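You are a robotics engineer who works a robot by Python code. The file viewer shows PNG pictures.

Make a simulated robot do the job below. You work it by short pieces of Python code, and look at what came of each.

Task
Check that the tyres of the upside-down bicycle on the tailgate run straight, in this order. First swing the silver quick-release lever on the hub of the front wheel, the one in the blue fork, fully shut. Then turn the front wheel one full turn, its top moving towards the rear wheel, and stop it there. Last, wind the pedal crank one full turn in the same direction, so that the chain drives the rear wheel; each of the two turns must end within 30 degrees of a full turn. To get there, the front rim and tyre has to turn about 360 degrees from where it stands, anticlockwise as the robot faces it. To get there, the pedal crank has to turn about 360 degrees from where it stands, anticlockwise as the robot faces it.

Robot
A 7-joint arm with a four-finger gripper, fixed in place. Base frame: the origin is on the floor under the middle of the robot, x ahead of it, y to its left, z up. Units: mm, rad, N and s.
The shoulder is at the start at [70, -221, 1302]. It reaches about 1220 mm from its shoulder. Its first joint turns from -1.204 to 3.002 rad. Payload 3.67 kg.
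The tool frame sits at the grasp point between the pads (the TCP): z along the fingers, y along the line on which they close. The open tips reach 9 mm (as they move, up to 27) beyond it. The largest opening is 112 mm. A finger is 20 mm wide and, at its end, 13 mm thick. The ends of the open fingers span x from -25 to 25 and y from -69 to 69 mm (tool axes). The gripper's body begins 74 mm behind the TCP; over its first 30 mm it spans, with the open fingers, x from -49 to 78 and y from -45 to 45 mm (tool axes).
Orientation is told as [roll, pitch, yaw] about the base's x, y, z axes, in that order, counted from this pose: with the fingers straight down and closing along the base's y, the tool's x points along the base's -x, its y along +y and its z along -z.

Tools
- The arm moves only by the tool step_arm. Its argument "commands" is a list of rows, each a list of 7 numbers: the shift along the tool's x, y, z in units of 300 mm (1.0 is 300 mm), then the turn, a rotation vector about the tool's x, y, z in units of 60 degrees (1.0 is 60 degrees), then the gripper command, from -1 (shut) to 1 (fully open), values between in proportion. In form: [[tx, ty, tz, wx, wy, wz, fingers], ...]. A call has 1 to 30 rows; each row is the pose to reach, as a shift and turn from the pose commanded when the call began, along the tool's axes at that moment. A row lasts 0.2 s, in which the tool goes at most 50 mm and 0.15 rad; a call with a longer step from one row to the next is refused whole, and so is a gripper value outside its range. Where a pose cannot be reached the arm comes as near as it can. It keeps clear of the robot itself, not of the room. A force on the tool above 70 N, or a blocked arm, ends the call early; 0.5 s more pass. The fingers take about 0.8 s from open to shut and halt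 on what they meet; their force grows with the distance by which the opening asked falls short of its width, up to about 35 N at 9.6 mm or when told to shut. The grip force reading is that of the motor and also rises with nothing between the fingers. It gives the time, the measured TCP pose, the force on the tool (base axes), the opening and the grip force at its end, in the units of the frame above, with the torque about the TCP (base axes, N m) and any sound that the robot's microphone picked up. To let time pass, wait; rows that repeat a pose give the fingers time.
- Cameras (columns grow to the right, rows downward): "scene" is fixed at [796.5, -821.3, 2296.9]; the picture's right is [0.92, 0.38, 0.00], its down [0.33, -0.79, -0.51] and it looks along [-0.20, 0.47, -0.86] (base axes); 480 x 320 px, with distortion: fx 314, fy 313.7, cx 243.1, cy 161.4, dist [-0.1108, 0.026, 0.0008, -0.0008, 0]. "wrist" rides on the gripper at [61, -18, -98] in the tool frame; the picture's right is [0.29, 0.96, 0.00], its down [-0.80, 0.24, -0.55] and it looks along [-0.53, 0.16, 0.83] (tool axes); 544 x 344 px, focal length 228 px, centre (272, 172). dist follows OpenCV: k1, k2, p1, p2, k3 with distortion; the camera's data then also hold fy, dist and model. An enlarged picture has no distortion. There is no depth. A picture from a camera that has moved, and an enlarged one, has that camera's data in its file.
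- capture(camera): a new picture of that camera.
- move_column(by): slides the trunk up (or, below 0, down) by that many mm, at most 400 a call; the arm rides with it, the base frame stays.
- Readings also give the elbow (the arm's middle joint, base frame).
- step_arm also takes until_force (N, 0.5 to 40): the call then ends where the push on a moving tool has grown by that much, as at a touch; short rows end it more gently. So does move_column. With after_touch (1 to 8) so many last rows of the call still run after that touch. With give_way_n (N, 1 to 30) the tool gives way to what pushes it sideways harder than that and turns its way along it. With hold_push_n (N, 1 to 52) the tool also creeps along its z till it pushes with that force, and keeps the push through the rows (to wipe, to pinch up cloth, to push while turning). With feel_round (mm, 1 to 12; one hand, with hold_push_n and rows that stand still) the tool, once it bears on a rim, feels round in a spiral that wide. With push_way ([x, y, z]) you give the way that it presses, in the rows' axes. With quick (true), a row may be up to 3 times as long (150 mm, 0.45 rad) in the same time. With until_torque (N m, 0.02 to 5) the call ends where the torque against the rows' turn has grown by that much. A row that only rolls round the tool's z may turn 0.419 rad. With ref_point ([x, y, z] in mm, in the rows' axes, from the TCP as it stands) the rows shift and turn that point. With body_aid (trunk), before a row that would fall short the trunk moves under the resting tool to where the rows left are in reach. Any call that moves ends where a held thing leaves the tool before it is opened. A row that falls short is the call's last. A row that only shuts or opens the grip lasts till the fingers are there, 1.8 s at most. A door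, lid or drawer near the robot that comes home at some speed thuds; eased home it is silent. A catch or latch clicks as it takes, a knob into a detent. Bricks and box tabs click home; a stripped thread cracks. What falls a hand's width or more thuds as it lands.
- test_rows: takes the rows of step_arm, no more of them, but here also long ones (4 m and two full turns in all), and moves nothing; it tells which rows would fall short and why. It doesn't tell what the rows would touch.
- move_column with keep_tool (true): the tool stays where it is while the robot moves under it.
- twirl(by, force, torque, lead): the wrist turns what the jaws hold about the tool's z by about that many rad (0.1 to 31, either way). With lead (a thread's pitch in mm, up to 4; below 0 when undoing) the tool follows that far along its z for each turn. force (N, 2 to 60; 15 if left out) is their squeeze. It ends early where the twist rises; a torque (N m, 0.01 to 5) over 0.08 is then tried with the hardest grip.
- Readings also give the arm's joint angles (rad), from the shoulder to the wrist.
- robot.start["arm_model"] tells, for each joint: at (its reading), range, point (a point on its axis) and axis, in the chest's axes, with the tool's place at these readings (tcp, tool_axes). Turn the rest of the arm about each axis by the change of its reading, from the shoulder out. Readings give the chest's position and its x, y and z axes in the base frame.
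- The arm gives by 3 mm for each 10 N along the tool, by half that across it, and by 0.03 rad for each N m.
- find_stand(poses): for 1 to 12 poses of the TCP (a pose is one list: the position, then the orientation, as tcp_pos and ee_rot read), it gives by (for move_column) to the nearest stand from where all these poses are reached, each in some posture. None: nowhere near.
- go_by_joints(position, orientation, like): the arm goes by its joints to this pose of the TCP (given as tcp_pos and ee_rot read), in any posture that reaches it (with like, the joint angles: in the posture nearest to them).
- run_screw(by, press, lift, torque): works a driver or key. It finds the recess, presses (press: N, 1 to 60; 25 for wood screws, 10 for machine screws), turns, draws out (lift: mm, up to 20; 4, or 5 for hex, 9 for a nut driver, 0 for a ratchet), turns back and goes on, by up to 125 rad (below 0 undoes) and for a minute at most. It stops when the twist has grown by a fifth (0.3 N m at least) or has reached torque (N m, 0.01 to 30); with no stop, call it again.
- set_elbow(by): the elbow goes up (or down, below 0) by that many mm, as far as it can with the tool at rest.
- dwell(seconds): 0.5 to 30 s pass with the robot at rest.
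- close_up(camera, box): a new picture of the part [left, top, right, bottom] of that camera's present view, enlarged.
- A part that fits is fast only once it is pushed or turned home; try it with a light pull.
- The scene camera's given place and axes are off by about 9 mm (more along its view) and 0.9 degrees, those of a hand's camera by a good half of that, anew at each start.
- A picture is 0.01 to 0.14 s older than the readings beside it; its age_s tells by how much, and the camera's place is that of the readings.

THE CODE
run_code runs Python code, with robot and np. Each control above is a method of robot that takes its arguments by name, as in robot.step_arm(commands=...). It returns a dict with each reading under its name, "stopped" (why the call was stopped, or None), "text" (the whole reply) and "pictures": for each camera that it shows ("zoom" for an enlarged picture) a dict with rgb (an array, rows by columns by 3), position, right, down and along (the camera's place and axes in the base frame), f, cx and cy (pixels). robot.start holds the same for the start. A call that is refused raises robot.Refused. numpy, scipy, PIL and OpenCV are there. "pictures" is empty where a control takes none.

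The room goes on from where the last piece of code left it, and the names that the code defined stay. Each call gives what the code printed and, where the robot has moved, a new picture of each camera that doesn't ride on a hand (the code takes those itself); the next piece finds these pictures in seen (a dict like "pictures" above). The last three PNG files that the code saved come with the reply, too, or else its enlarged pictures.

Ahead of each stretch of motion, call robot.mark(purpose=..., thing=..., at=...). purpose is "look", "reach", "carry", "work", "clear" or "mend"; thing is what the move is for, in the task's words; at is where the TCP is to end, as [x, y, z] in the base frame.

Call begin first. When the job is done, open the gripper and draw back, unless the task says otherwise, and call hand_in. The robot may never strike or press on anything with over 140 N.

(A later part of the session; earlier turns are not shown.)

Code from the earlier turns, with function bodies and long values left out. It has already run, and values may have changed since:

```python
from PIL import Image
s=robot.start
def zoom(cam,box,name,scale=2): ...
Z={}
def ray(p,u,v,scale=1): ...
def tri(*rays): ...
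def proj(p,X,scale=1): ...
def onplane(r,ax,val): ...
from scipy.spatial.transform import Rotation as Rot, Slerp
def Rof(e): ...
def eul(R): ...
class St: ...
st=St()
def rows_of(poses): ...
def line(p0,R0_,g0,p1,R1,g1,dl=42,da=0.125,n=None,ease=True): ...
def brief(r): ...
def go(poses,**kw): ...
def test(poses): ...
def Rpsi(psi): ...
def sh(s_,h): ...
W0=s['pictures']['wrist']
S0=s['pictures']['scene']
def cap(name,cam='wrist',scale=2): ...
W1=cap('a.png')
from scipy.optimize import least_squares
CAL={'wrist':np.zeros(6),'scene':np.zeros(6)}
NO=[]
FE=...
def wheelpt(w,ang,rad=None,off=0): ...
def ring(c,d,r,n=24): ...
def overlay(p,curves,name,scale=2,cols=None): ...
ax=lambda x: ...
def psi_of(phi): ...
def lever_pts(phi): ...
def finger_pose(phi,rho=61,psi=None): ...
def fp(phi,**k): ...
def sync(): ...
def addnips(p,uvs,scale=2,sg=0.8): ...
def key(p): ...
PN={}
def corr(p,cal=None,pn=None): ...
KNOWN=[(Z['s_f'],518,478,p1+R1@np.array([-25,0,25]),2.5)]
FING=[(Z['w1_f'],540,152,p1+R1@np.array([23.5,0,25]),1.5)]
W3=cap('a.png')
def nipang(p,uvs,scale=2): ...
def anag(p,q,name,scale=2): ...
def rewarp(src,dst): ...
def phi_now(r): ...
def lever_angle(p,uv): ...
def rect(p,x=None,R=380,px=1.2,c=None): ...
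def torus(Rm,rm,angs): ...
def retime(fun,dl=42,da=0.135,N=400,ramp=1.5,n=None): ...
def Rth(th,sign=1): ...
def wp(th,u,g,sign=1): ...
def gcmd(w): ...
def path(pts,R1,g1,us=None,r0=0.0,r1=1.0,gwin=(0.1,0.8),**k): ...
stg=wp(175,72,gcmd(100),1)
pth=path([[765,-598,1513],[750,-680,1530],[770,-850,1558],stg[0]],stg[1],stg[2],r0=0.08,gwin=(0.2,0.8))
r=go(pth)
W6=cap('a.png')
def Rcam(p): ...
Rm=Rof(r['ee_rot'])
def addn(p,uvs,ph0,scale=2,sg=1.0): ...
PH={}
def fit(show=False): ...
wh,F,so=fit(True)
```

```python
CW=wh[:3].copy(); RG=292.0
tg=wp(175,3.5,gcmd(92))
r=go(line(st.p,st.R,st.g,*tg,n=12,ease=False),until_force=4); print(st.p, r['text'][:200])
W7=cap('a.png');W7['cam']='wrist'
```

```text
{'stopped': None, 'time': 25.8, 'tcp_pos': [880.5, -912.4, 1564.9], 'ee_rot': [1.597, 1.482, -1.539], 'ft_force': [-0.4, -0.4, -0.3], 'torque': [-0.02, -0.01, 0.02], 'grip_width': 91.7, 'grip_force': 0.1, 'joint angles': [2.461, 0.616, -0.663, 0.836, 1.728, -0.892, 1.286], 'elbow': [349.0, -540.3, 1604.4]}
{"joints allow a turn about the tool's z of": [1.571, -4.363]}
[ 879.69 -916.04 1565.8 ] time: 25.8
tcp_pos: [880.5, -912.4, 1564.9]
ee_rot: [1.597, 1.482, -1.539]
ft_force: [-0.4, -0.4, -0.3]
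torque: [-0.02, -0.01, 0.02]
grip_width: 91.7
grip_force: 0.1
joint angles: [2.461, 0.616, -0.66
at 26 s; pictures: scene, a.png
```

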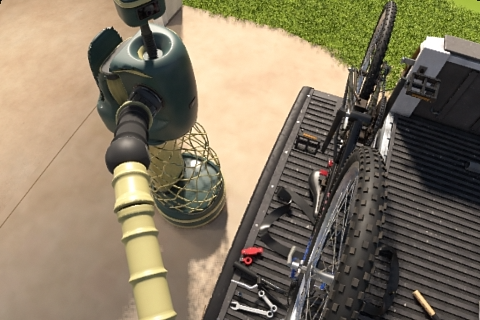

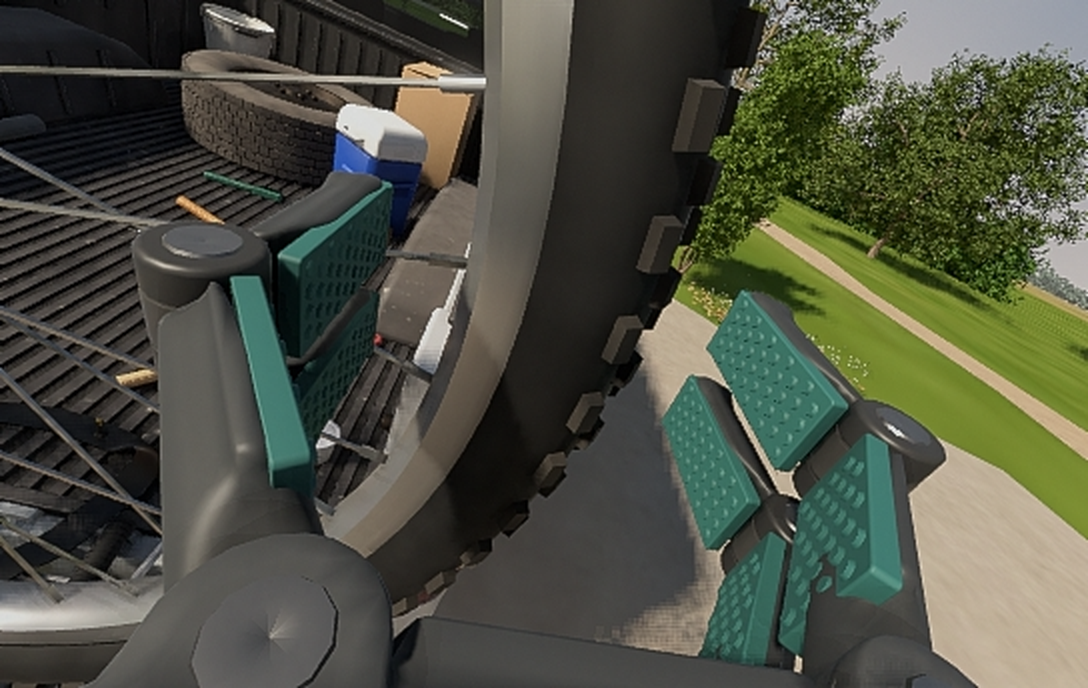

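```python
RG=294.5
tg=wp(175,3.5,gcmd(56))
r=go([(tg[0],tg[1],gcmd(72)),tg,tg,tg,tg]); print(st.p)
W8=cap('a.png');W8['cam']='wrist'
```

```text
{'stopped': None, 'time': 27.3, 'tcp_pos': [881.7, -915.4, 1568.5], 'ee_rot': [1.573, 1.476, -1.565], 'ft_force': [-1.3, -1.4, 0.4], 'torque': [-0.3, -0.13, 0.18], 'grip_width': 60.9, 'grip_force': 15.5, 'joint angles': [2.468, 0.609, -0.667, 0.843, 1.726, -0.887, 1.279], 'elbow': [348.4, -535.4, 1606.1]}
{'mean force': [-0.59, -1.01, -0.15], "joints allow a turn about the tool's z of": [1.571, -4.363]}
[ 879.69 -918.53 1566.02]
at 27 s; pictures: scene, a.png
```

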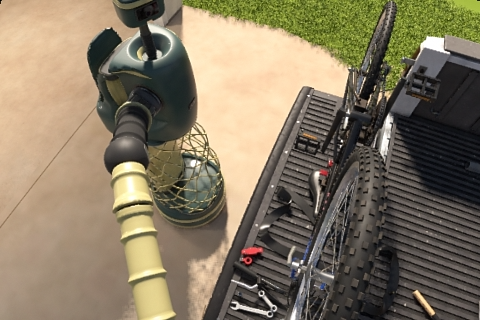

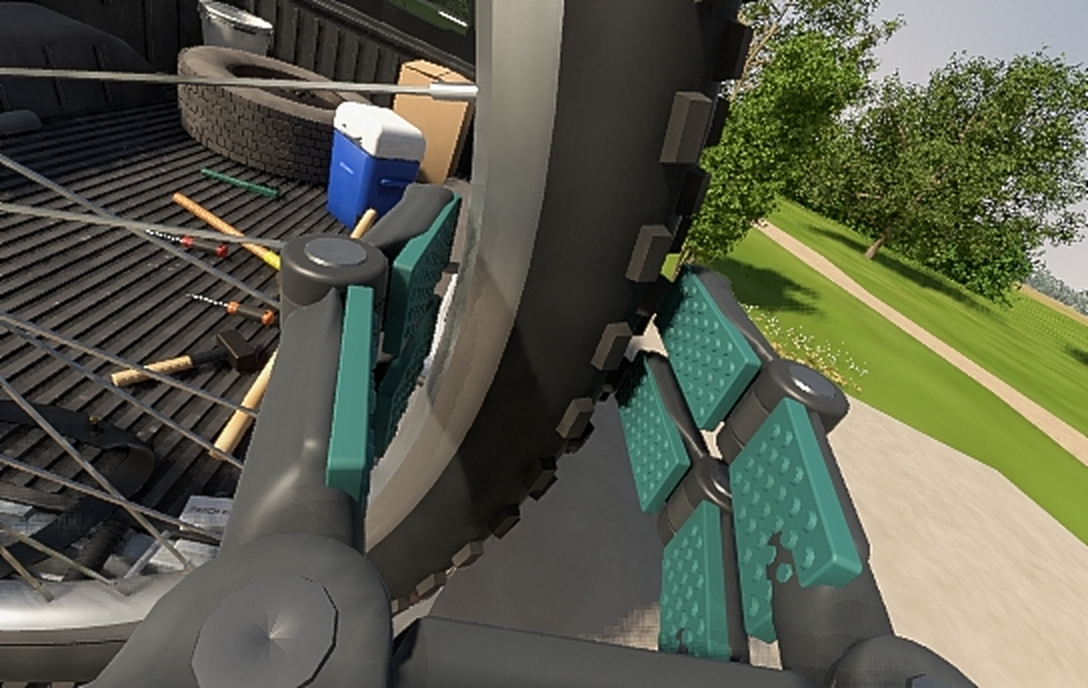

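```python
def wpose(th,g=gcmd(56),u=3.5):
    global RG
    RG=float(np.interp(th,[120,175],[292.3,294.5])); return wp(th,u,g)
robot.mark(purpose='work',thing='front rim and tyre',at=[float(v) for v in wpose(-5)[0]])
r=go([wpose(t) for t in (173.5,170,165,160,156.5,155)]); print(st.p)
W9=cap('a.png');W9['cam']='wrist'
anag(W8,W9,'b.png')
```

```text
{'stopped': None, 'time': 29.0, 'tcp_pos': [880.8, -887.0, 1665.8], 'ee_rot': [1.56, 1.105, -1.577], 'ft_force': [-2.2, -3.1, -1.6], 'torque': [-0.89, -0.02, -0.04], 'grip_width': 60.6, 'grip_force': 13.9, 'joint angles': [2.491, 0.541, -0.75, 0.749, 1.672, -0.89, 1.115], 'elbow': [352.3, -508.2, 1630.4]}
{"joints allow a turn about the tool's z of": [1.745, -4.189]}
[ 879.69 -891.34 1664.48]
at 29 s; pictures: scene, a.png, b.png
```

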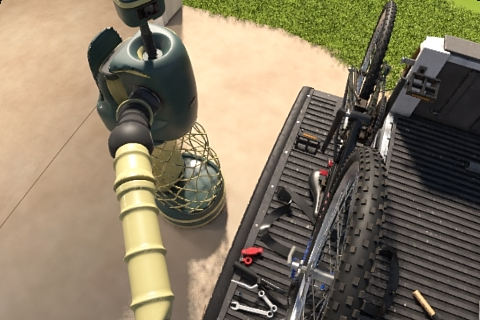

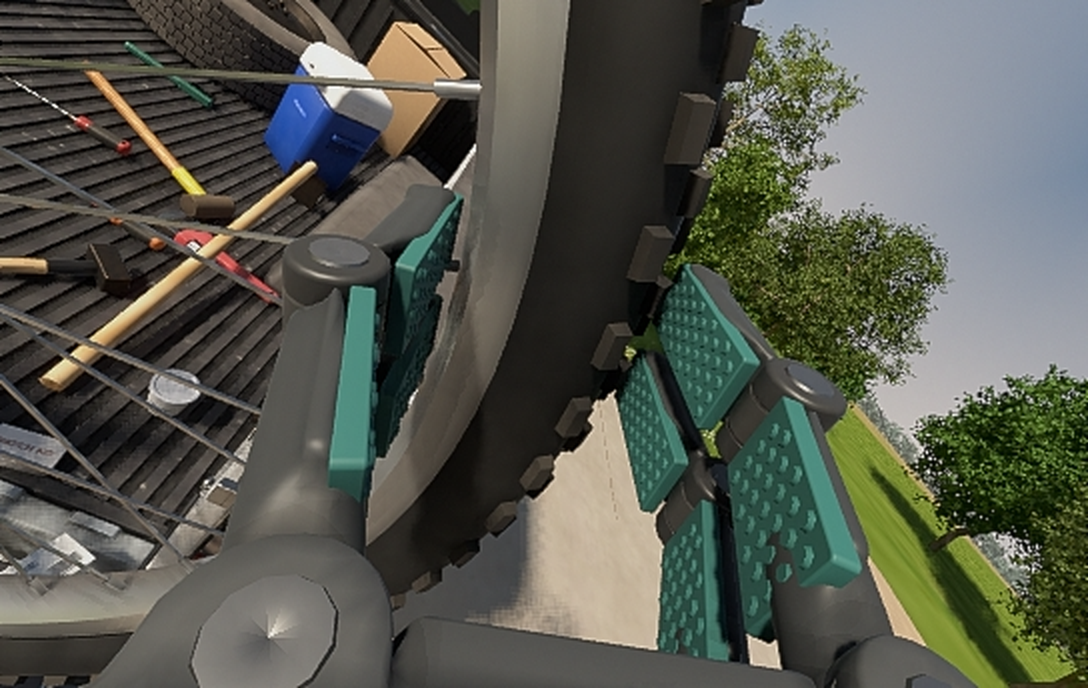

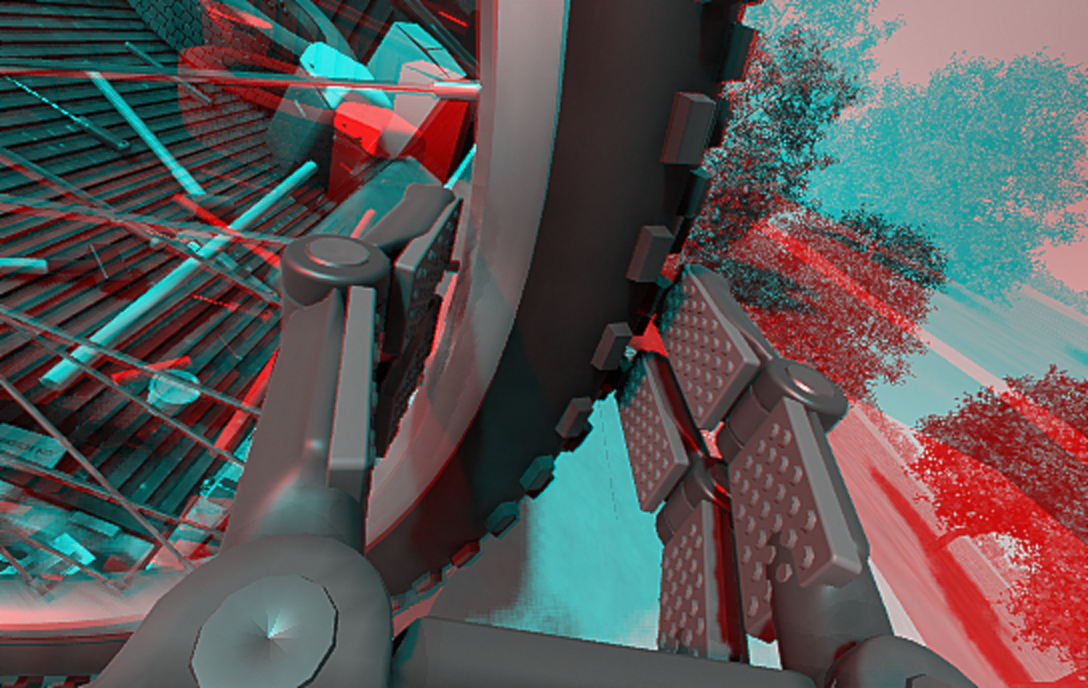

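```python
rows=retime(lambda u:wpose(155-160*u),dl=38,da=0.125,ramp=3); print(len(rows))
r=go(rows); print(st.p)
W10=cap('a.png');W10['cam']='wrist'
anag(W8,W10,'b.png')
```

```text
26
{'stopped': None, 'time': 37.7, 'tcp_pos': [881.4, -337.5, 1521.6], 'ee_rot': [-1.711, -1.49, 1.701], 'ft_force': [4.5, -18.3, 0.9], 'torque': [0.08, -0.22, -0.28], 'grip_width': 59.1, 'grip_force': 11.5, 'joint angles': [2.574, 0.82, 0.721, 1.925, -2.773, -0.794, 1.745], 'elbow': [292.9, -586.3, 1598.9]}
{"joints allow a turn about the tool's z of": [2.269, -4.887]}
[ 879.69 -333.97 1514.88]
at 38 s; pictures: scene, a.png, b.png
```

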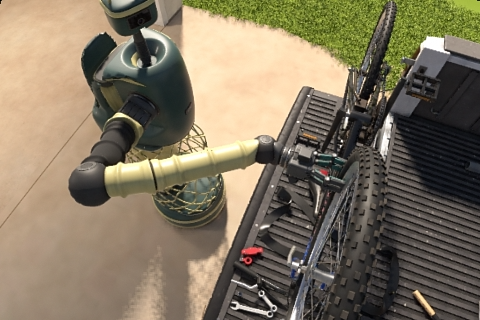

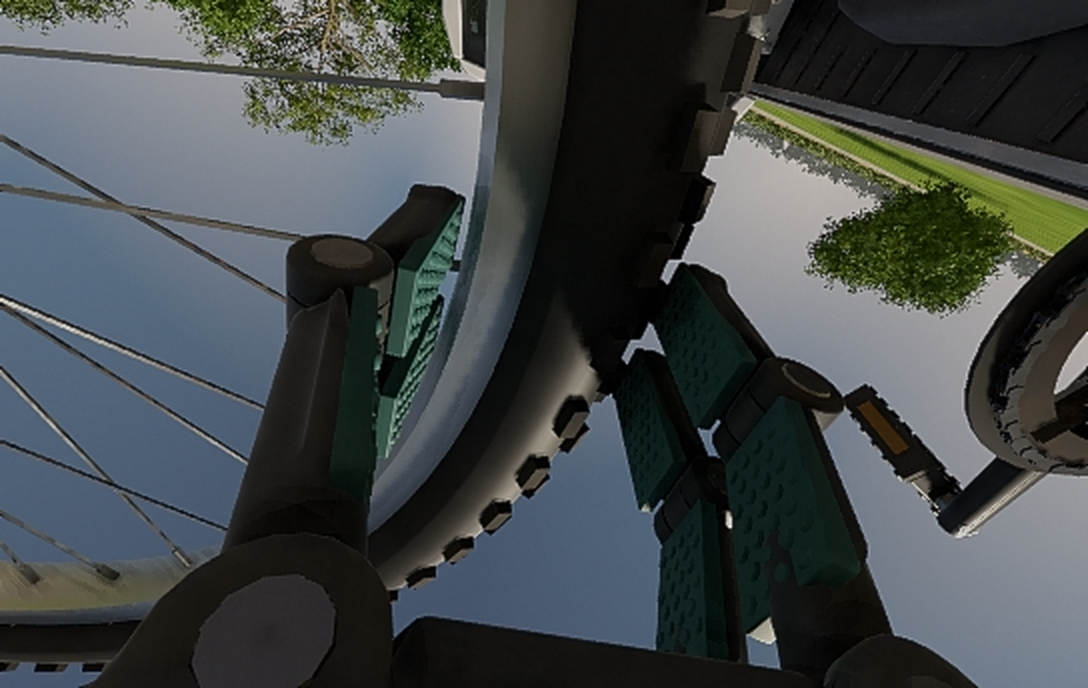

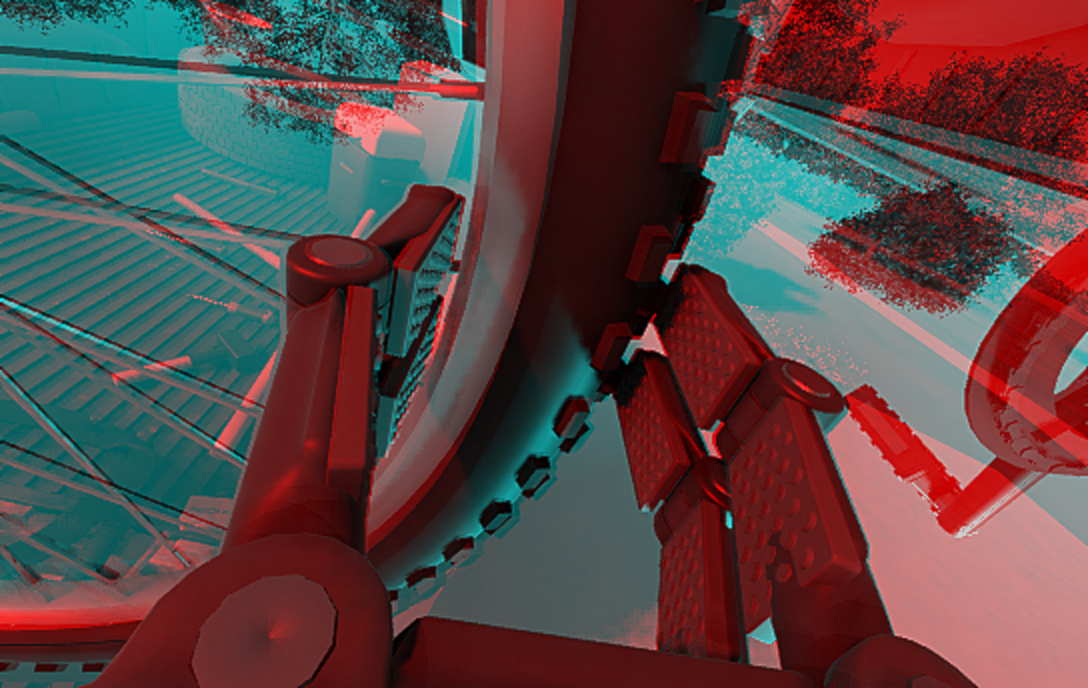

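```python
Z['s_10']=zoom('scene',[255,225,345,285],'b.png');Z['s_10']['cam']='scene'
Z['w10_c']=zoom('wrist',[384,130,544,280],'c.png');Z['w10_c']['cam']='wrist'
anag(Z['s_6'],Z['s_10'],'a.png')
Image.open('c.png').save('c2.png')
print(r['chest position'])
```

```text
b.png {'position': array([ 796.5, -821.3, 2296.9]), 'right': array([0.92, 0.38, 0.  ]), 'down': array([ 0.33, -0.79, -0.51]), 'along': array([-0.2 ,  0.47, -0.86]), 'f': 1585.5, 'cx': -55.3, 'cy': -322.8, 'age_s': 0.125}
c.png {'position': array([ 784.6, -358.5, 1462.2]), 'right': array([ 0.02,  0.93, -0.36]), 'down': array([-0.56,  0.31,  0.77]), 'along': array([0.83, 0.19, 0.53]), 'f': 522.5, 'cx': -79.8, 'cy': 96.3, 'age_s': 0.123}
[0.2, -45.6, 1304.7]
at 38 s; pictures: c.png, a.png, c2.png
```

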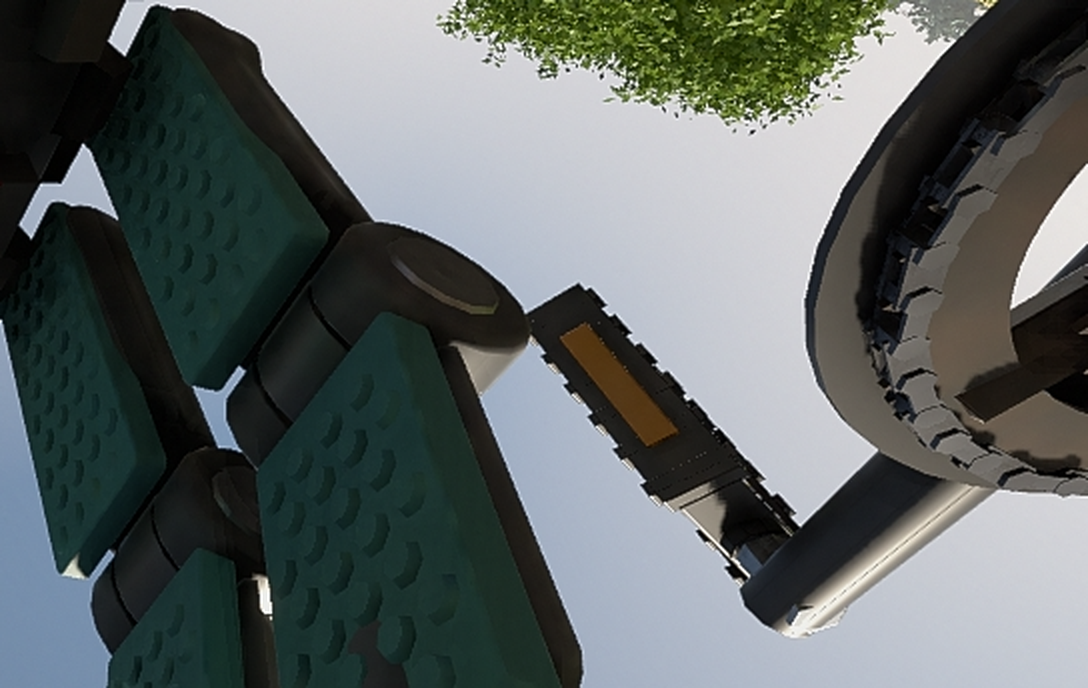

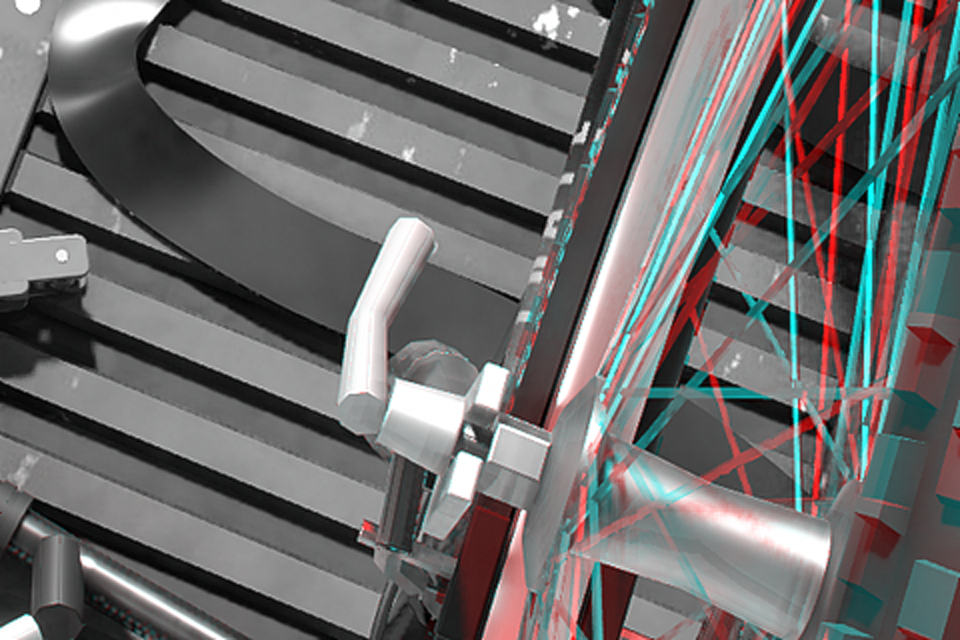

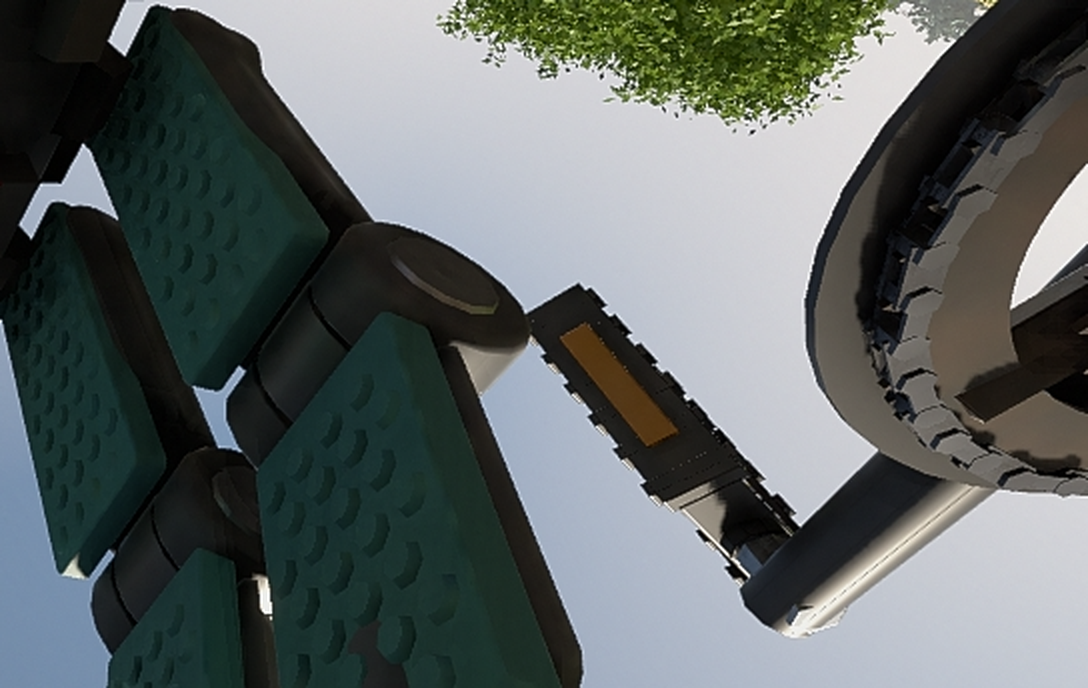

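```python
print(r['chest position'],r['chest axes'],r['trunk travel left (down, up)'])
AM=s['arm_model']; q0=np.array(AM['at']); QL=np.array(AM['range'])
def fk(q,chest=(0,0,1302.),CA=np.eye(3),full=False):
    R=np.eye(3);t=np.zeros(3);pts=[]
    for i in range(7):
        pt=np.array(AM['point'][i]);ax_=np.array(AM['axis'][i]);ax_=ax_/np.linalg.norm(ax_)
        pts.append(R@pt+t)
        Ri=Rot.from_rotvec(ax_*(q[i]-q0[i])).as_matrix(); t=R@(pt-Ri@pt)+t; R=R@Ri
    p=CA@(R@np.array(AM['tcp'])+t)+chest; Rt=CA@R@np.array(AM['tool_axes']).T
    return (p,Rt,[CA@v+chest for v in pts]) if full else (p,Rt)
qn=np.array(r['joint angles']); CAn=np.array(r['chest axes']).T
print(fk(qn,np.array(r['chest position']),CAn)[0],r['tcp_pos'])
def ik(p,R,qi,wq=0.02,**k):
    def res(q):
        pp,RR=fk(q,**k); return np.r_[(pp-p)/100,Rot.from_matrix(RR@R.T).as_rotvec()*2,wq*(q-qi)*np.array([2,2,2,1,.3,.3,.3])]
    so=least_squares(res,np.clip(qi,QL[:,0]+.06,QL[:,1]-.06),bounds=(QL[:,0]+.05,QL[:,1]-.05)); return so.x,np.linalg.norm(so.fun[:6])*100
RG=289.5; CW=np.array([908.2,-627.5,1541.])
q=np.array([2.47,0.6,-0.67,0.85,-1.41,0.89,1.98])
for th in range(215,34,-15):
    p_,R_,_=wp(th,3.5,0,-1); q,e=ik(p_,R_,q); print(th,p_,q,round(e,1),fk(q,full=True)[2][3])
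```

```text
[0.2, -45.6, 1304.7] [[1.0, 0.0, -0.0007], [0.0, 0.9994, 0.0358], [0.0007, -0.0358, 0.9994]] [-750.0, 90.0]
[ 879.89 -335.2  1521.51] [881.4, -337.5, 1521.6]
215 [ 879.7  -864.64 1374.95] [ 2.38  0.61 -0.62  1.17 -1.1   0.98  1.53] 0.0 [ 377.04 -534.27 1583.56]
200 [ 879.7  -899.54 1441.99] [ 2.4   0.63 -0.64  1.02 -1.22  0.94  1.45] 0.0 [ 366.51 -543.9  1583.96]
185 [ 879.7  -915.9  1515.77] [ 2.43  0.63 -0.66  0.88 -1.34  0.91  1.37] 0.0 [ 358.14 -546.75 1589.32]
170 [ 879.7  -912.6  1591.27] [ 2.46  0.62 -0.67  0.78 -1.45  0.89  1.27] 0.0 [ 351.58 -541.66 1601.32]
155 [ 879.7  -889.88 1663.35] [ 2.5   0.58 -0.68  0.72 -1.55  0.86  1.15] 0.0 [ 344.94 -526.69 1622.43]
140 [ 879.7  -849.27 1727.09] [ 2.56  0.52 -0.68  0.73 -1.62  0.83  0.98] 0.0 [ 335.32 -499.93 1653.47]
125 [ 879.7  -793.55 1778.14] [ 2.63  0.44 -0.67  0.8  -1.66  0.78  0.76] 0.0 [ 320.82 -461.58 1690.54]
110 [ 879.7  -726.51 1813.04] [ 2.7   0.34 -0.65  0.92 -1.67  0.73  0.51] 0.0 [ 301.91 -414.51 1726.91]
95 [ 879.7  -652.73 1829.4 ] [ 2.77  0.24 -0.62  1.06 -1.63  0.66  0.21] 0.0 [ 280.75 -362.83 1757.27]
80 [ 879.7  -577.23 1826.1 ] [ 2.82  0.13 -0.59  1.21 -1.53  0.6  -0.14] 0.0 [ 260.19 -310.58 1779.1 ]
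65 [ 879.7  -505.15 1803.38] [ 2.86  0.04 -0.54  1.36 -1.37  0.54 -0.54] 0.0 [ 243.39 -261.16 1792.06]
50 [ 879.7  -441.41 1762.77] [ 2.88 -0.04 -0.5   1.51 -1.15  0.52 -1.  ] 0.0 [ 233.7  -217.01 1797.01]
35 [ 879.7  -390.36 1707.05] [ 2.88 -0.11 -0.45  1.65 -0.9   0.54 -1.48] 0.0 [ 234.   -180.59 1795.28]
at 38 s; pictures: none, as the robot has not moved
```

```python
for xb in (800,780):
    pB=np.array([xb,-338,1520.]); qB,e=ik(pB,st.R,qn); 
    pS,RS,_=wp(205,908.2-25-xb,0,-1); qS,e2=ik(pS,RS,np.array([2.45,0.6,-0.63,1.2,-1.2,0.95,1.48]))
    print(qB,e,qS,e2,pS)
    for u in np.linspace(0,1,11):
        p_,R_=fk(qB+(qS-qB)*u); print('  ',p_,R_[:,2])
print('rows in a straight line, same roll:')
for sg in(-1,1):
    pS,RS,_=wp(205 if sg<0 else 175,75,0,sg)
    L=[(np.array([800,-338,1520.]),st.R,0)]
    if sg<0: L+=line(L[0][0],st.R,0,pS,RS,0)
    else: L+=[wp(t,75,0,1) for t in np.linspace(-5,175,20)]
    test(L+[wp(t,3.5,0,sg) for t in np.linspace(205 if sg<0 else 175,25 if sg<0 else -5,9)])
```

```text
[ 2.68  1.04  0.7   2.09 -2.73 -0.8   1.6 ] 0.014451172785704373 [ 2.56  0.62 -0.73  1.27 -1.2   1.03  1.38] 0.007331711722662814 [ 800.   -889.88 1418.65]
   [ 800.01 -337.99 1520.  ] [ 1. -0. -0.]
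   [ 837.8  -365.1  1428.72] [ 0.98  0.05 -0.21]
   [ 858.51 -401.13 1349.03] [ 0.92  0.09 -0.37]
   [ 867.82 -445.71 1285.6 ] [ 0.87  0.13 -0.48]
   [ 870.45 -498.86 1240.99] [ 0.84  0.16 -0.52]
   [ 869.22 -560.41 1216.53] [ 0.83  0.17 -0.52]
   [ 864.94 -629.2  1213.2 ] [ 0.86  0.16 -0.48]
   [ 856.91 -702.35 1231.91] [ 0.9   0.12 -0.41]
   [ 843.87 -774.88 1273.18] [ 0.95  0.07 -0.3 ]
   [ 824.9  -839.95 1336.33] [ 0.99  0.02 -0.16]
   [ 800.01 -889.88 1418.65] [1. 0. 0.]
[ 2.7   1.08  0.71  2.13 -2.71 -0.82  1.57] 0.017318068432680845 [ 2.58  0.61 -0.77  1.32 -1.2   1.05  1.37] 0.00970787239736066 [ 780.   -889.88 1418.65]
   [ 780.01 -337.99 1520.  ] [ 1. -0. -0.]
   [ 819.38 -360.28 1427.76] [ 0.97  0.06 -0.22]
   [ 841.17 -392.65 1346.66] [ 0.92  0.11 -0.38]
   [ 851.21 -434.87 1281.73] [ 0.86  0.15 -0.48]
   [ 854.4  -486.96 1235.74] [ 0.83  0.19 -0.53]
   [ 853.59 -548.72 1210.18] [ 0.83  0.2  -0.53]
   [ 849.49 -618.93 1206.23] [ 0.85  0.18 -0.49]
   [ 841.24 -694.47 1225.05] [ 0.9   0.14 -0.41]
   [ 827.42 -769.91 1267.42] [ 0.95  0.08 -0.3 ]
   [ 806.99 -837.83 1332.87] [ 0.99  0.03 -0.16]
   [ 780.01 -889.88 1418.65] [1. 0. 0.]
rows in a straight line, same roll:
every row is in reach
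every row is in reach
at 38 s; pictures: scene
```

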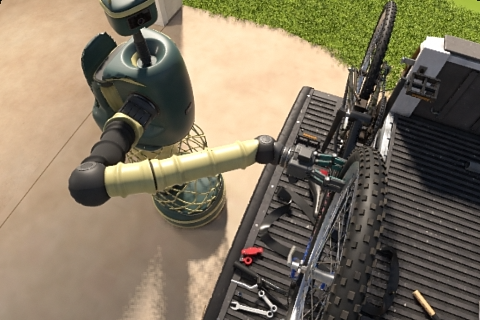

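```python
p0=st.p.copy(); R_=st.R.copy()
pe=np.array([828,-339,1516.])
robot.mark(purpose='clear',thing='front rim and tyre',at=[float(v) for v in pe])
rows=[(p0+[0,-2,0],R_,gcmd(58)),(p0+[0,-4,0],R_,gcmd(62)),(p0+[0,-5,0],R_,gcmd(72)),(p0+[0,-5,0],R_,gcmd(88)),(p0+[-4,-5,0],R_,gcmd(100)),(p0+[-20,-5,0],R_,gcmd(100)),(p0+[-42,-5,0],R_,gcmd(100)),(pe,R_,gcmd(100))]
r=go(rows); print(st.p,r['chest position'],r['chest axes'])
W11=cap('a.png');W11['cam']='wrist'
Z['s_11']=zoom('scene',[255,225,345,285],'b.png');Z['s_11']['cam']='scene'
anag(Z['s_10'],Z['s_11'],'b.png')
Z['w11_c']=zoom('wrist',[384,100,544,290],'c.png');Z['w11_c']['cam']='wrist'
```

```text
{'stopped': None, 'time': 40.1, 'tcp_pos': [828.1, -338.3, 1515.3], 'ee_rot': [-1.522, -1.488, 1.526], 'ft_force': [0.9, -0.6, -0.2], 'torque': [-0.02, 0.0, -0.01], 'grip_width': 99.8, 'grip_force': 0.0, 'joint angles': [2.63, 1.0, 0.724, 2.035, -2.745, -0.778, 1.63], 'elbow': [240.2, -647.8, 1551.7]}
{"joints allow a turn about the tool's z of": [1.745, -4.887]}
[ 828. -339. 1516.] [0.2, -5.9, 1301.9] [[1.0, -0.0002, -0.0007], [0.0002, 1.0, 0.004], [0.0007, -0.004, 1.0]]
b.png {'position': array([ 796.5, -821.3, 2296.9]), 'right': array([0.92, 0.38, 0.  ]), 'down': array([ 0.33, -0.79, -0.51]), 'along': array([-0.2 ,  0.47, -0.86]), 'f': 1585.5, 'cx': -55.3, 'cy': -322.8, 'age_s': 0.137}
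c.png {'position': array([ 729.9, -361.5, 1457.7]), 'right': array([-0.01,  0.93, -0.37]), 'down': array([-0.55,  0.3 ,  0.78]), 'along': array([0.83, 0.21, 0.51]), 'f': 412.5, 'cx': 51.5, 'cy': 130.4, 'age_s': 0.135}
at 40 s; pictures: scene, a.png, b.png, c.png
```

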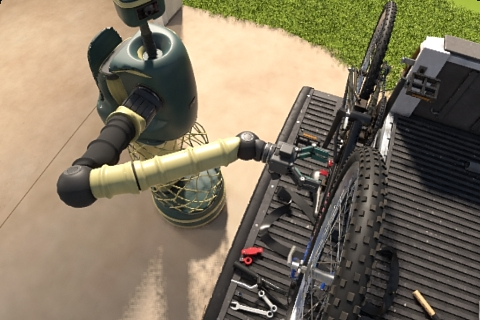

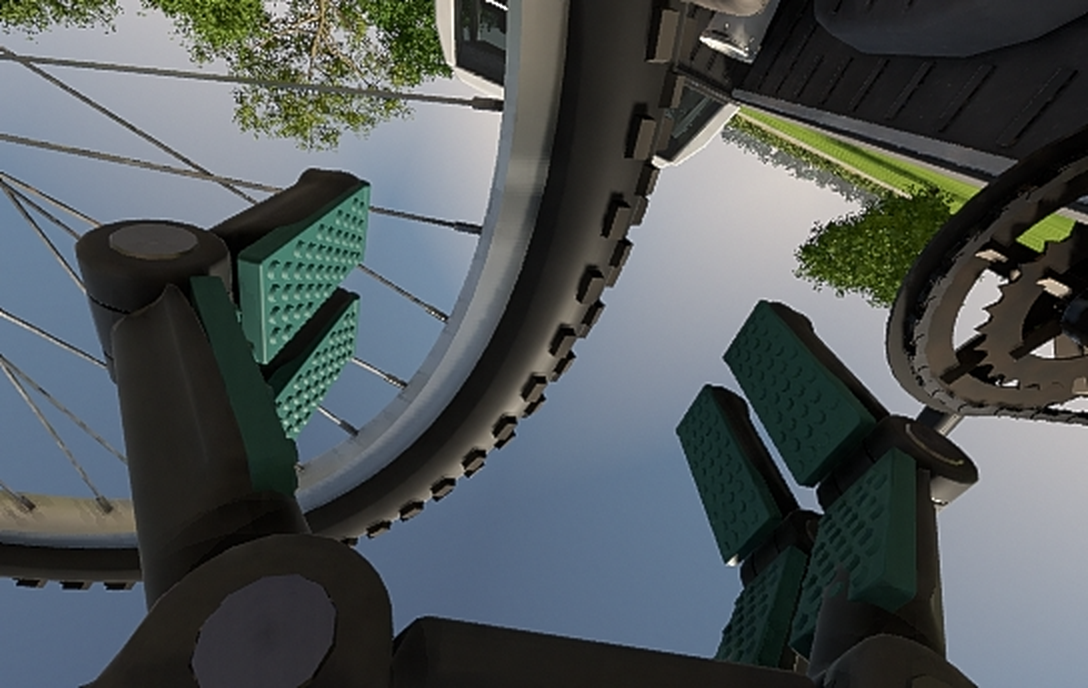

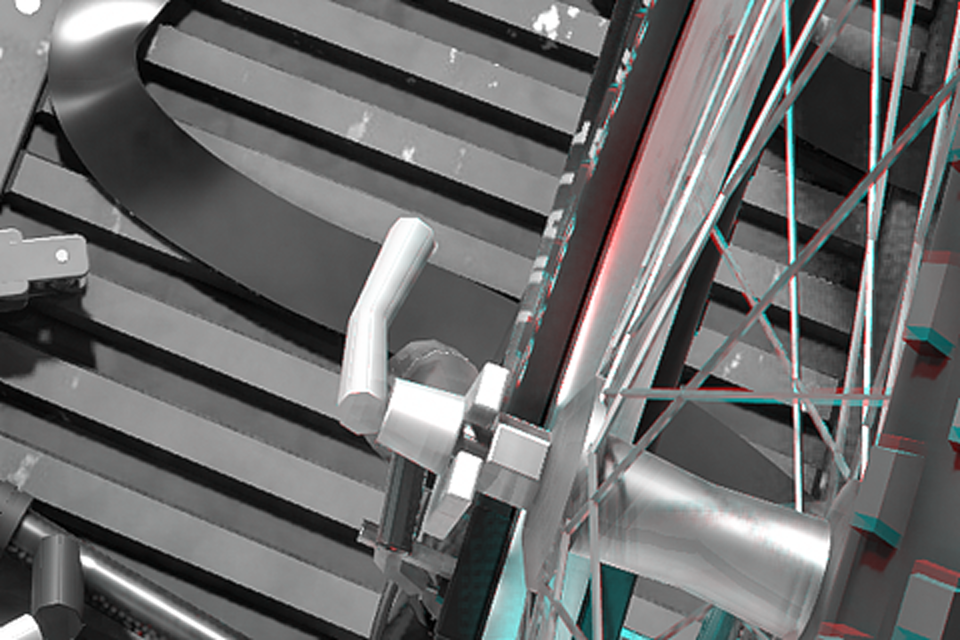

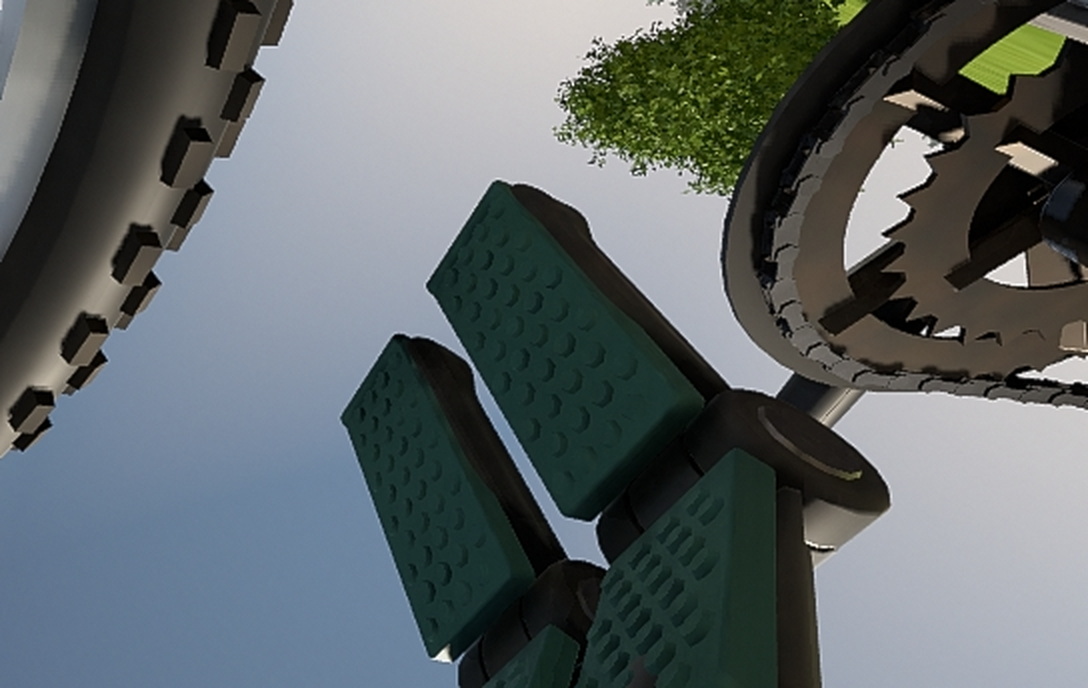

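```python
addn(W11,[(502,105),(481,230),(446,319),(405,386),(356,433),(107,510),(30,508)],-0.5,sg=0.8)
wh,F,so=fit()
# where the rim and tyre sat in the tool while gripped
for nm,p in (('W8',W8),('W9',W9),('W10',W10)):
    print(nm,[np.round(np.hypot(*(onplane(ray(corr(p),*uv,2),0,wh[0]-u)-wh[:3])[1:]),1) for uv,u in ({'W8':[((563,40),12)],'W9':[((567,40),12)],'W10':[((574,40),12)]}[nm])])
```

```text
-13.7 263.1; -3.8 262.6; 6.1 261.1; 16.1 261.0; 26.0 259.5; 66.6 256.6; 76.8 257.2; 
wrist [-1.65 -4.8   2.08 -0.24  0.03 -0.44] [0.88 1.12 1.51 0.18 0.11 0.18] 
scene [-2.45  2.4   0.01  0.12 -0.13  0.23] [4.61 3.91 5.   0.26 0.38 0.45] 
wheel [ 910.04 -624.95 1538.98   -0.02   -0.02  261.92    0.06] [1.57 0.74 0.8  0.16 0.12 0.81 0.22] rms 0.6153029895732062
[ 372.9 -610.9 1886.6] [ 0.36  0.1   0.02 -0.06  0.01  0.02] -0.0
[ 583.5 -747.7 1628.3] [-0.5  -0.2   1.26 -0.05 -0.01 -0.02] 0.0
[ 641.5 -637.6 1530.2] [ 0.21 -0.45 -0.06  0.11  0.11  0.03] 3.49
[ 701.3 -707.2 1584.3] [-0.28 -0.5  -0.81  0.05 -0.16 -0.06] 0.19
[ 712.5 -887.1 1630.9] [ 0.65 -0.14 -0.28  0.   -0.04  0.03] -1.75
[ 729.9 -361.5 1457.7] [-0.2   0.8   0.25 -0.05  0.1  -0.08] 1.81
W8 [np.float64(282.0)]
W9 [np.float64(279.6)]
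W10 [np.float64(279.3)]
at 40 s; pictures: none, as the robot has not moved
```

```python
CW=np.array([908.5,-625.4,1539.6])
def wpose(th,g=gcmd(56),u=3.5):
    global RG
    RG=float(np.interp(th,[80,165],[289.0,293.0])); return wp(th,u,g)
robot.mark(purpose='reach',thing='front rim and tyre',at=[float(v) for v in wpose(195)[0]])
def back(u):
    th=-5+200*u; p,R,g=wpose(th,gcmd(100),55+10*np.sin(np.pi*u))
    _,rr=Rth(th); return (p-rr*45*np.sin(np.pi*u)**1,R,g)
rows=retime(back,dl=45,da=0.14,ramp=2); print(len(rows))
r=go(rows); print(st.p,r['chest position'])
W12=cap('a.png');W12['cam']='wrist'
Z['s_12']=zoom('scene',[255,225,345,285],'b.png');Z['s_12']['cam']='scene'
anag(Z['s_11'],Z['s_12'],'b.png')
Z['s_crank2']=zoom('scene',[285,50,450,160],'c.png');Z['s_crank2']['cam']='scene'
anag(rewarp(Z['s_crank'],Z['s_crank2']),Z['s_crank2'],'c.png')
```

```text
27
{'stopped': None, 'time': 46.0, 'tcp_pos': [830.5, -903.6, 1465.0], 'ee_rot': [-1.636, 1.311, 1.527], 'ft_force': [0.0, 0.1, -0.6], 'torque': [0.02, -0.01, 0.01], 'grip_width': 99.8, 'grip_force': 0.0, 'joint angles': [2.384, 1.421, 1.002, 1.269, -0.838, -0.312, 2.691], 'elbow': [162.2, -730.2, 1367.2]}
{"joints allow a turn about the tool's z of": [1.571, -5.585]}
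[ 828.5  -908.42 1463.77] [0.9, -50.3, 1305.5]
b.png {'position': array([ 796.5, -821.3, 2296.9]), 'right': array([0.92, 0.38, 0.  ]), 'down': array([ 0.33, -0.79, -0.51]), 'along': array([-0.2 ,  0.47, -0.86]), 'f': 1585.5, 'cx': -55.3, 'cy': -322.8, 'age_s': 0.108}
c.png {'position': array([ 796.5, -821.3, 2296.9]), 'right': array([0.92, 0.38, 0.  ]), 'down': array([ 0.33, -0.79, -0.51]), 'along': array([-0.2 ,  0.47, -0.86]), 'f': 843.4, 'cx': -113.1, 'cy': 321.7, 'age_s': 0.108}
at 46 s; pictures: scene, a.png, b.png, c.png
```

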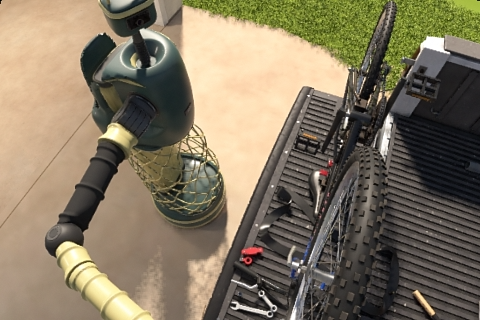

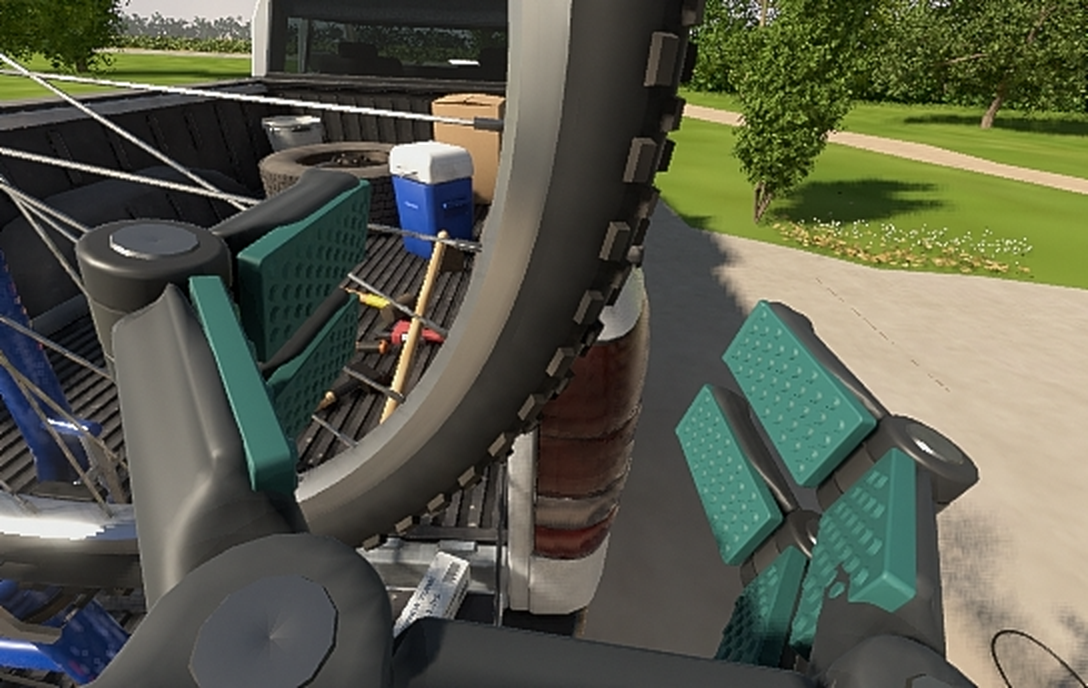

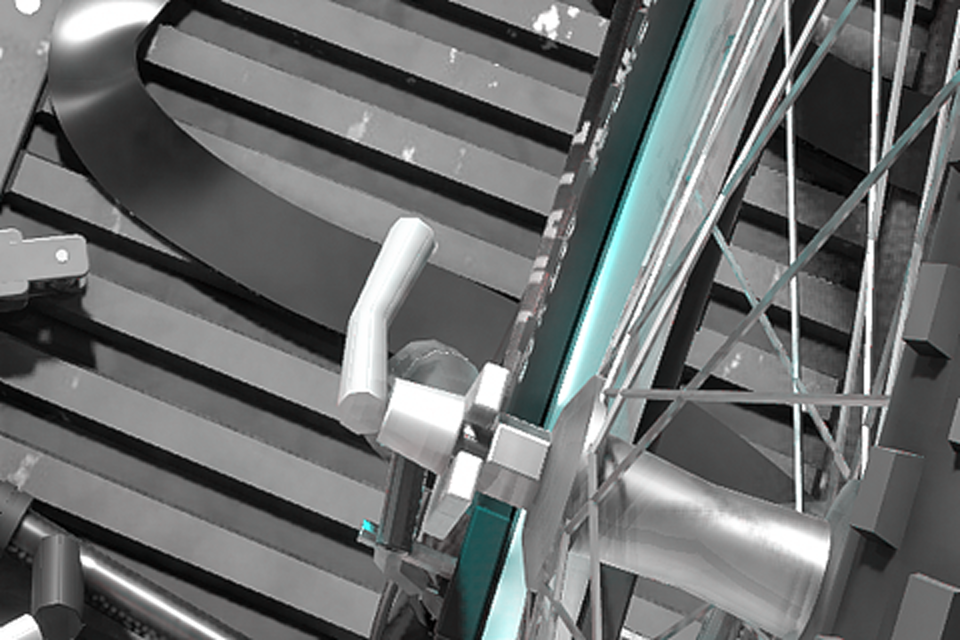

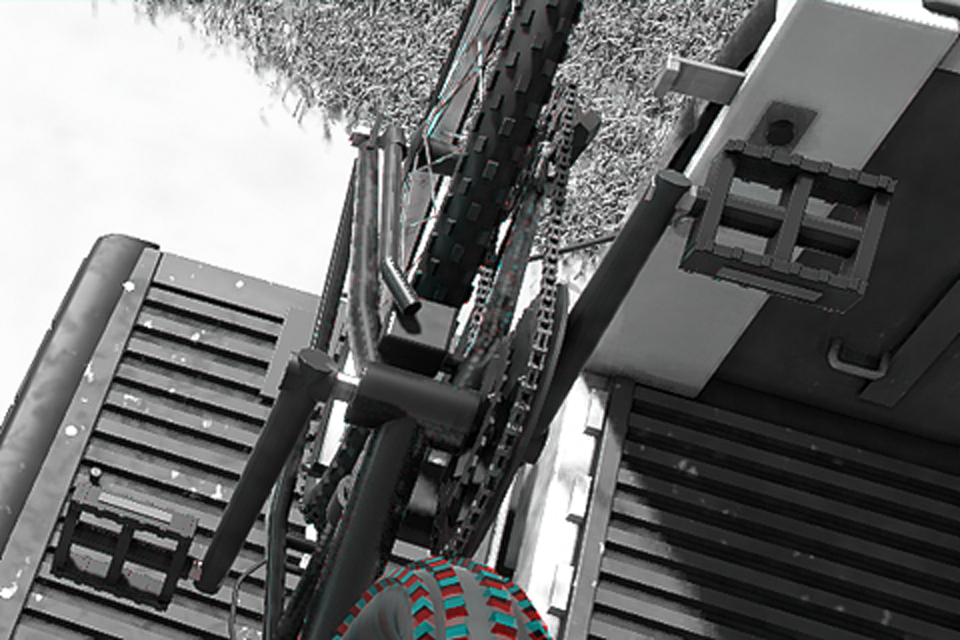

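```python
print(r['text'])
Sn=cap('c.png','scene');Sn['cam']='scene'
anag(S0,Sn,'a.png')
Z['s_base']=zoom('scene',[110,110,260,230],'b.png');Z['s_base']['cam']='scene'
anag(rewarp(S0,Z['s_base']),Z['s_base'],'c.png')
```

```text
time: 46.0
tcp_pos: [830.5, -903.6, 1465.0]
ee_rot: [-1.636, 1.311, 1.527]
ft_force: [0.0, 0.1, -0.6]
torque: [0.02, -0.01, 0.01]
grip_width: 99.8
grip_force: 0.0
joint angles: [2.384, 1.421, 1.002, 1.269, -0.838, -0.312, 2.691]
elbow: [162.2, -730.2, 1367.2]
joints allow a turn about the tool's z of: [1.571, -5.585]
trunk travel left (down, up): [-750.0, 90.0]
chest position: [0.9, -50.3, 1305.5]
chest axes: [[1.0, 0.0, -0.0004], [0.0, 0.9992, 0.0388], [0.0004, -0.0388, 0.9992]]
b.png {'position': array([ 796.5, -821.3, 2296.9]), 'right': array([0.92, 0.38, 0.  ]), 'down': array([ 0.33, -0.79, -0.51]), 'along': array([-0.2 ,  0.47, -0.86]), 'f': 817.3, 'cx': 395.2, 'cy': 136.9, 'age_s': 0.108}
at 46 s; pictures: a.png, b.png, c.png
```

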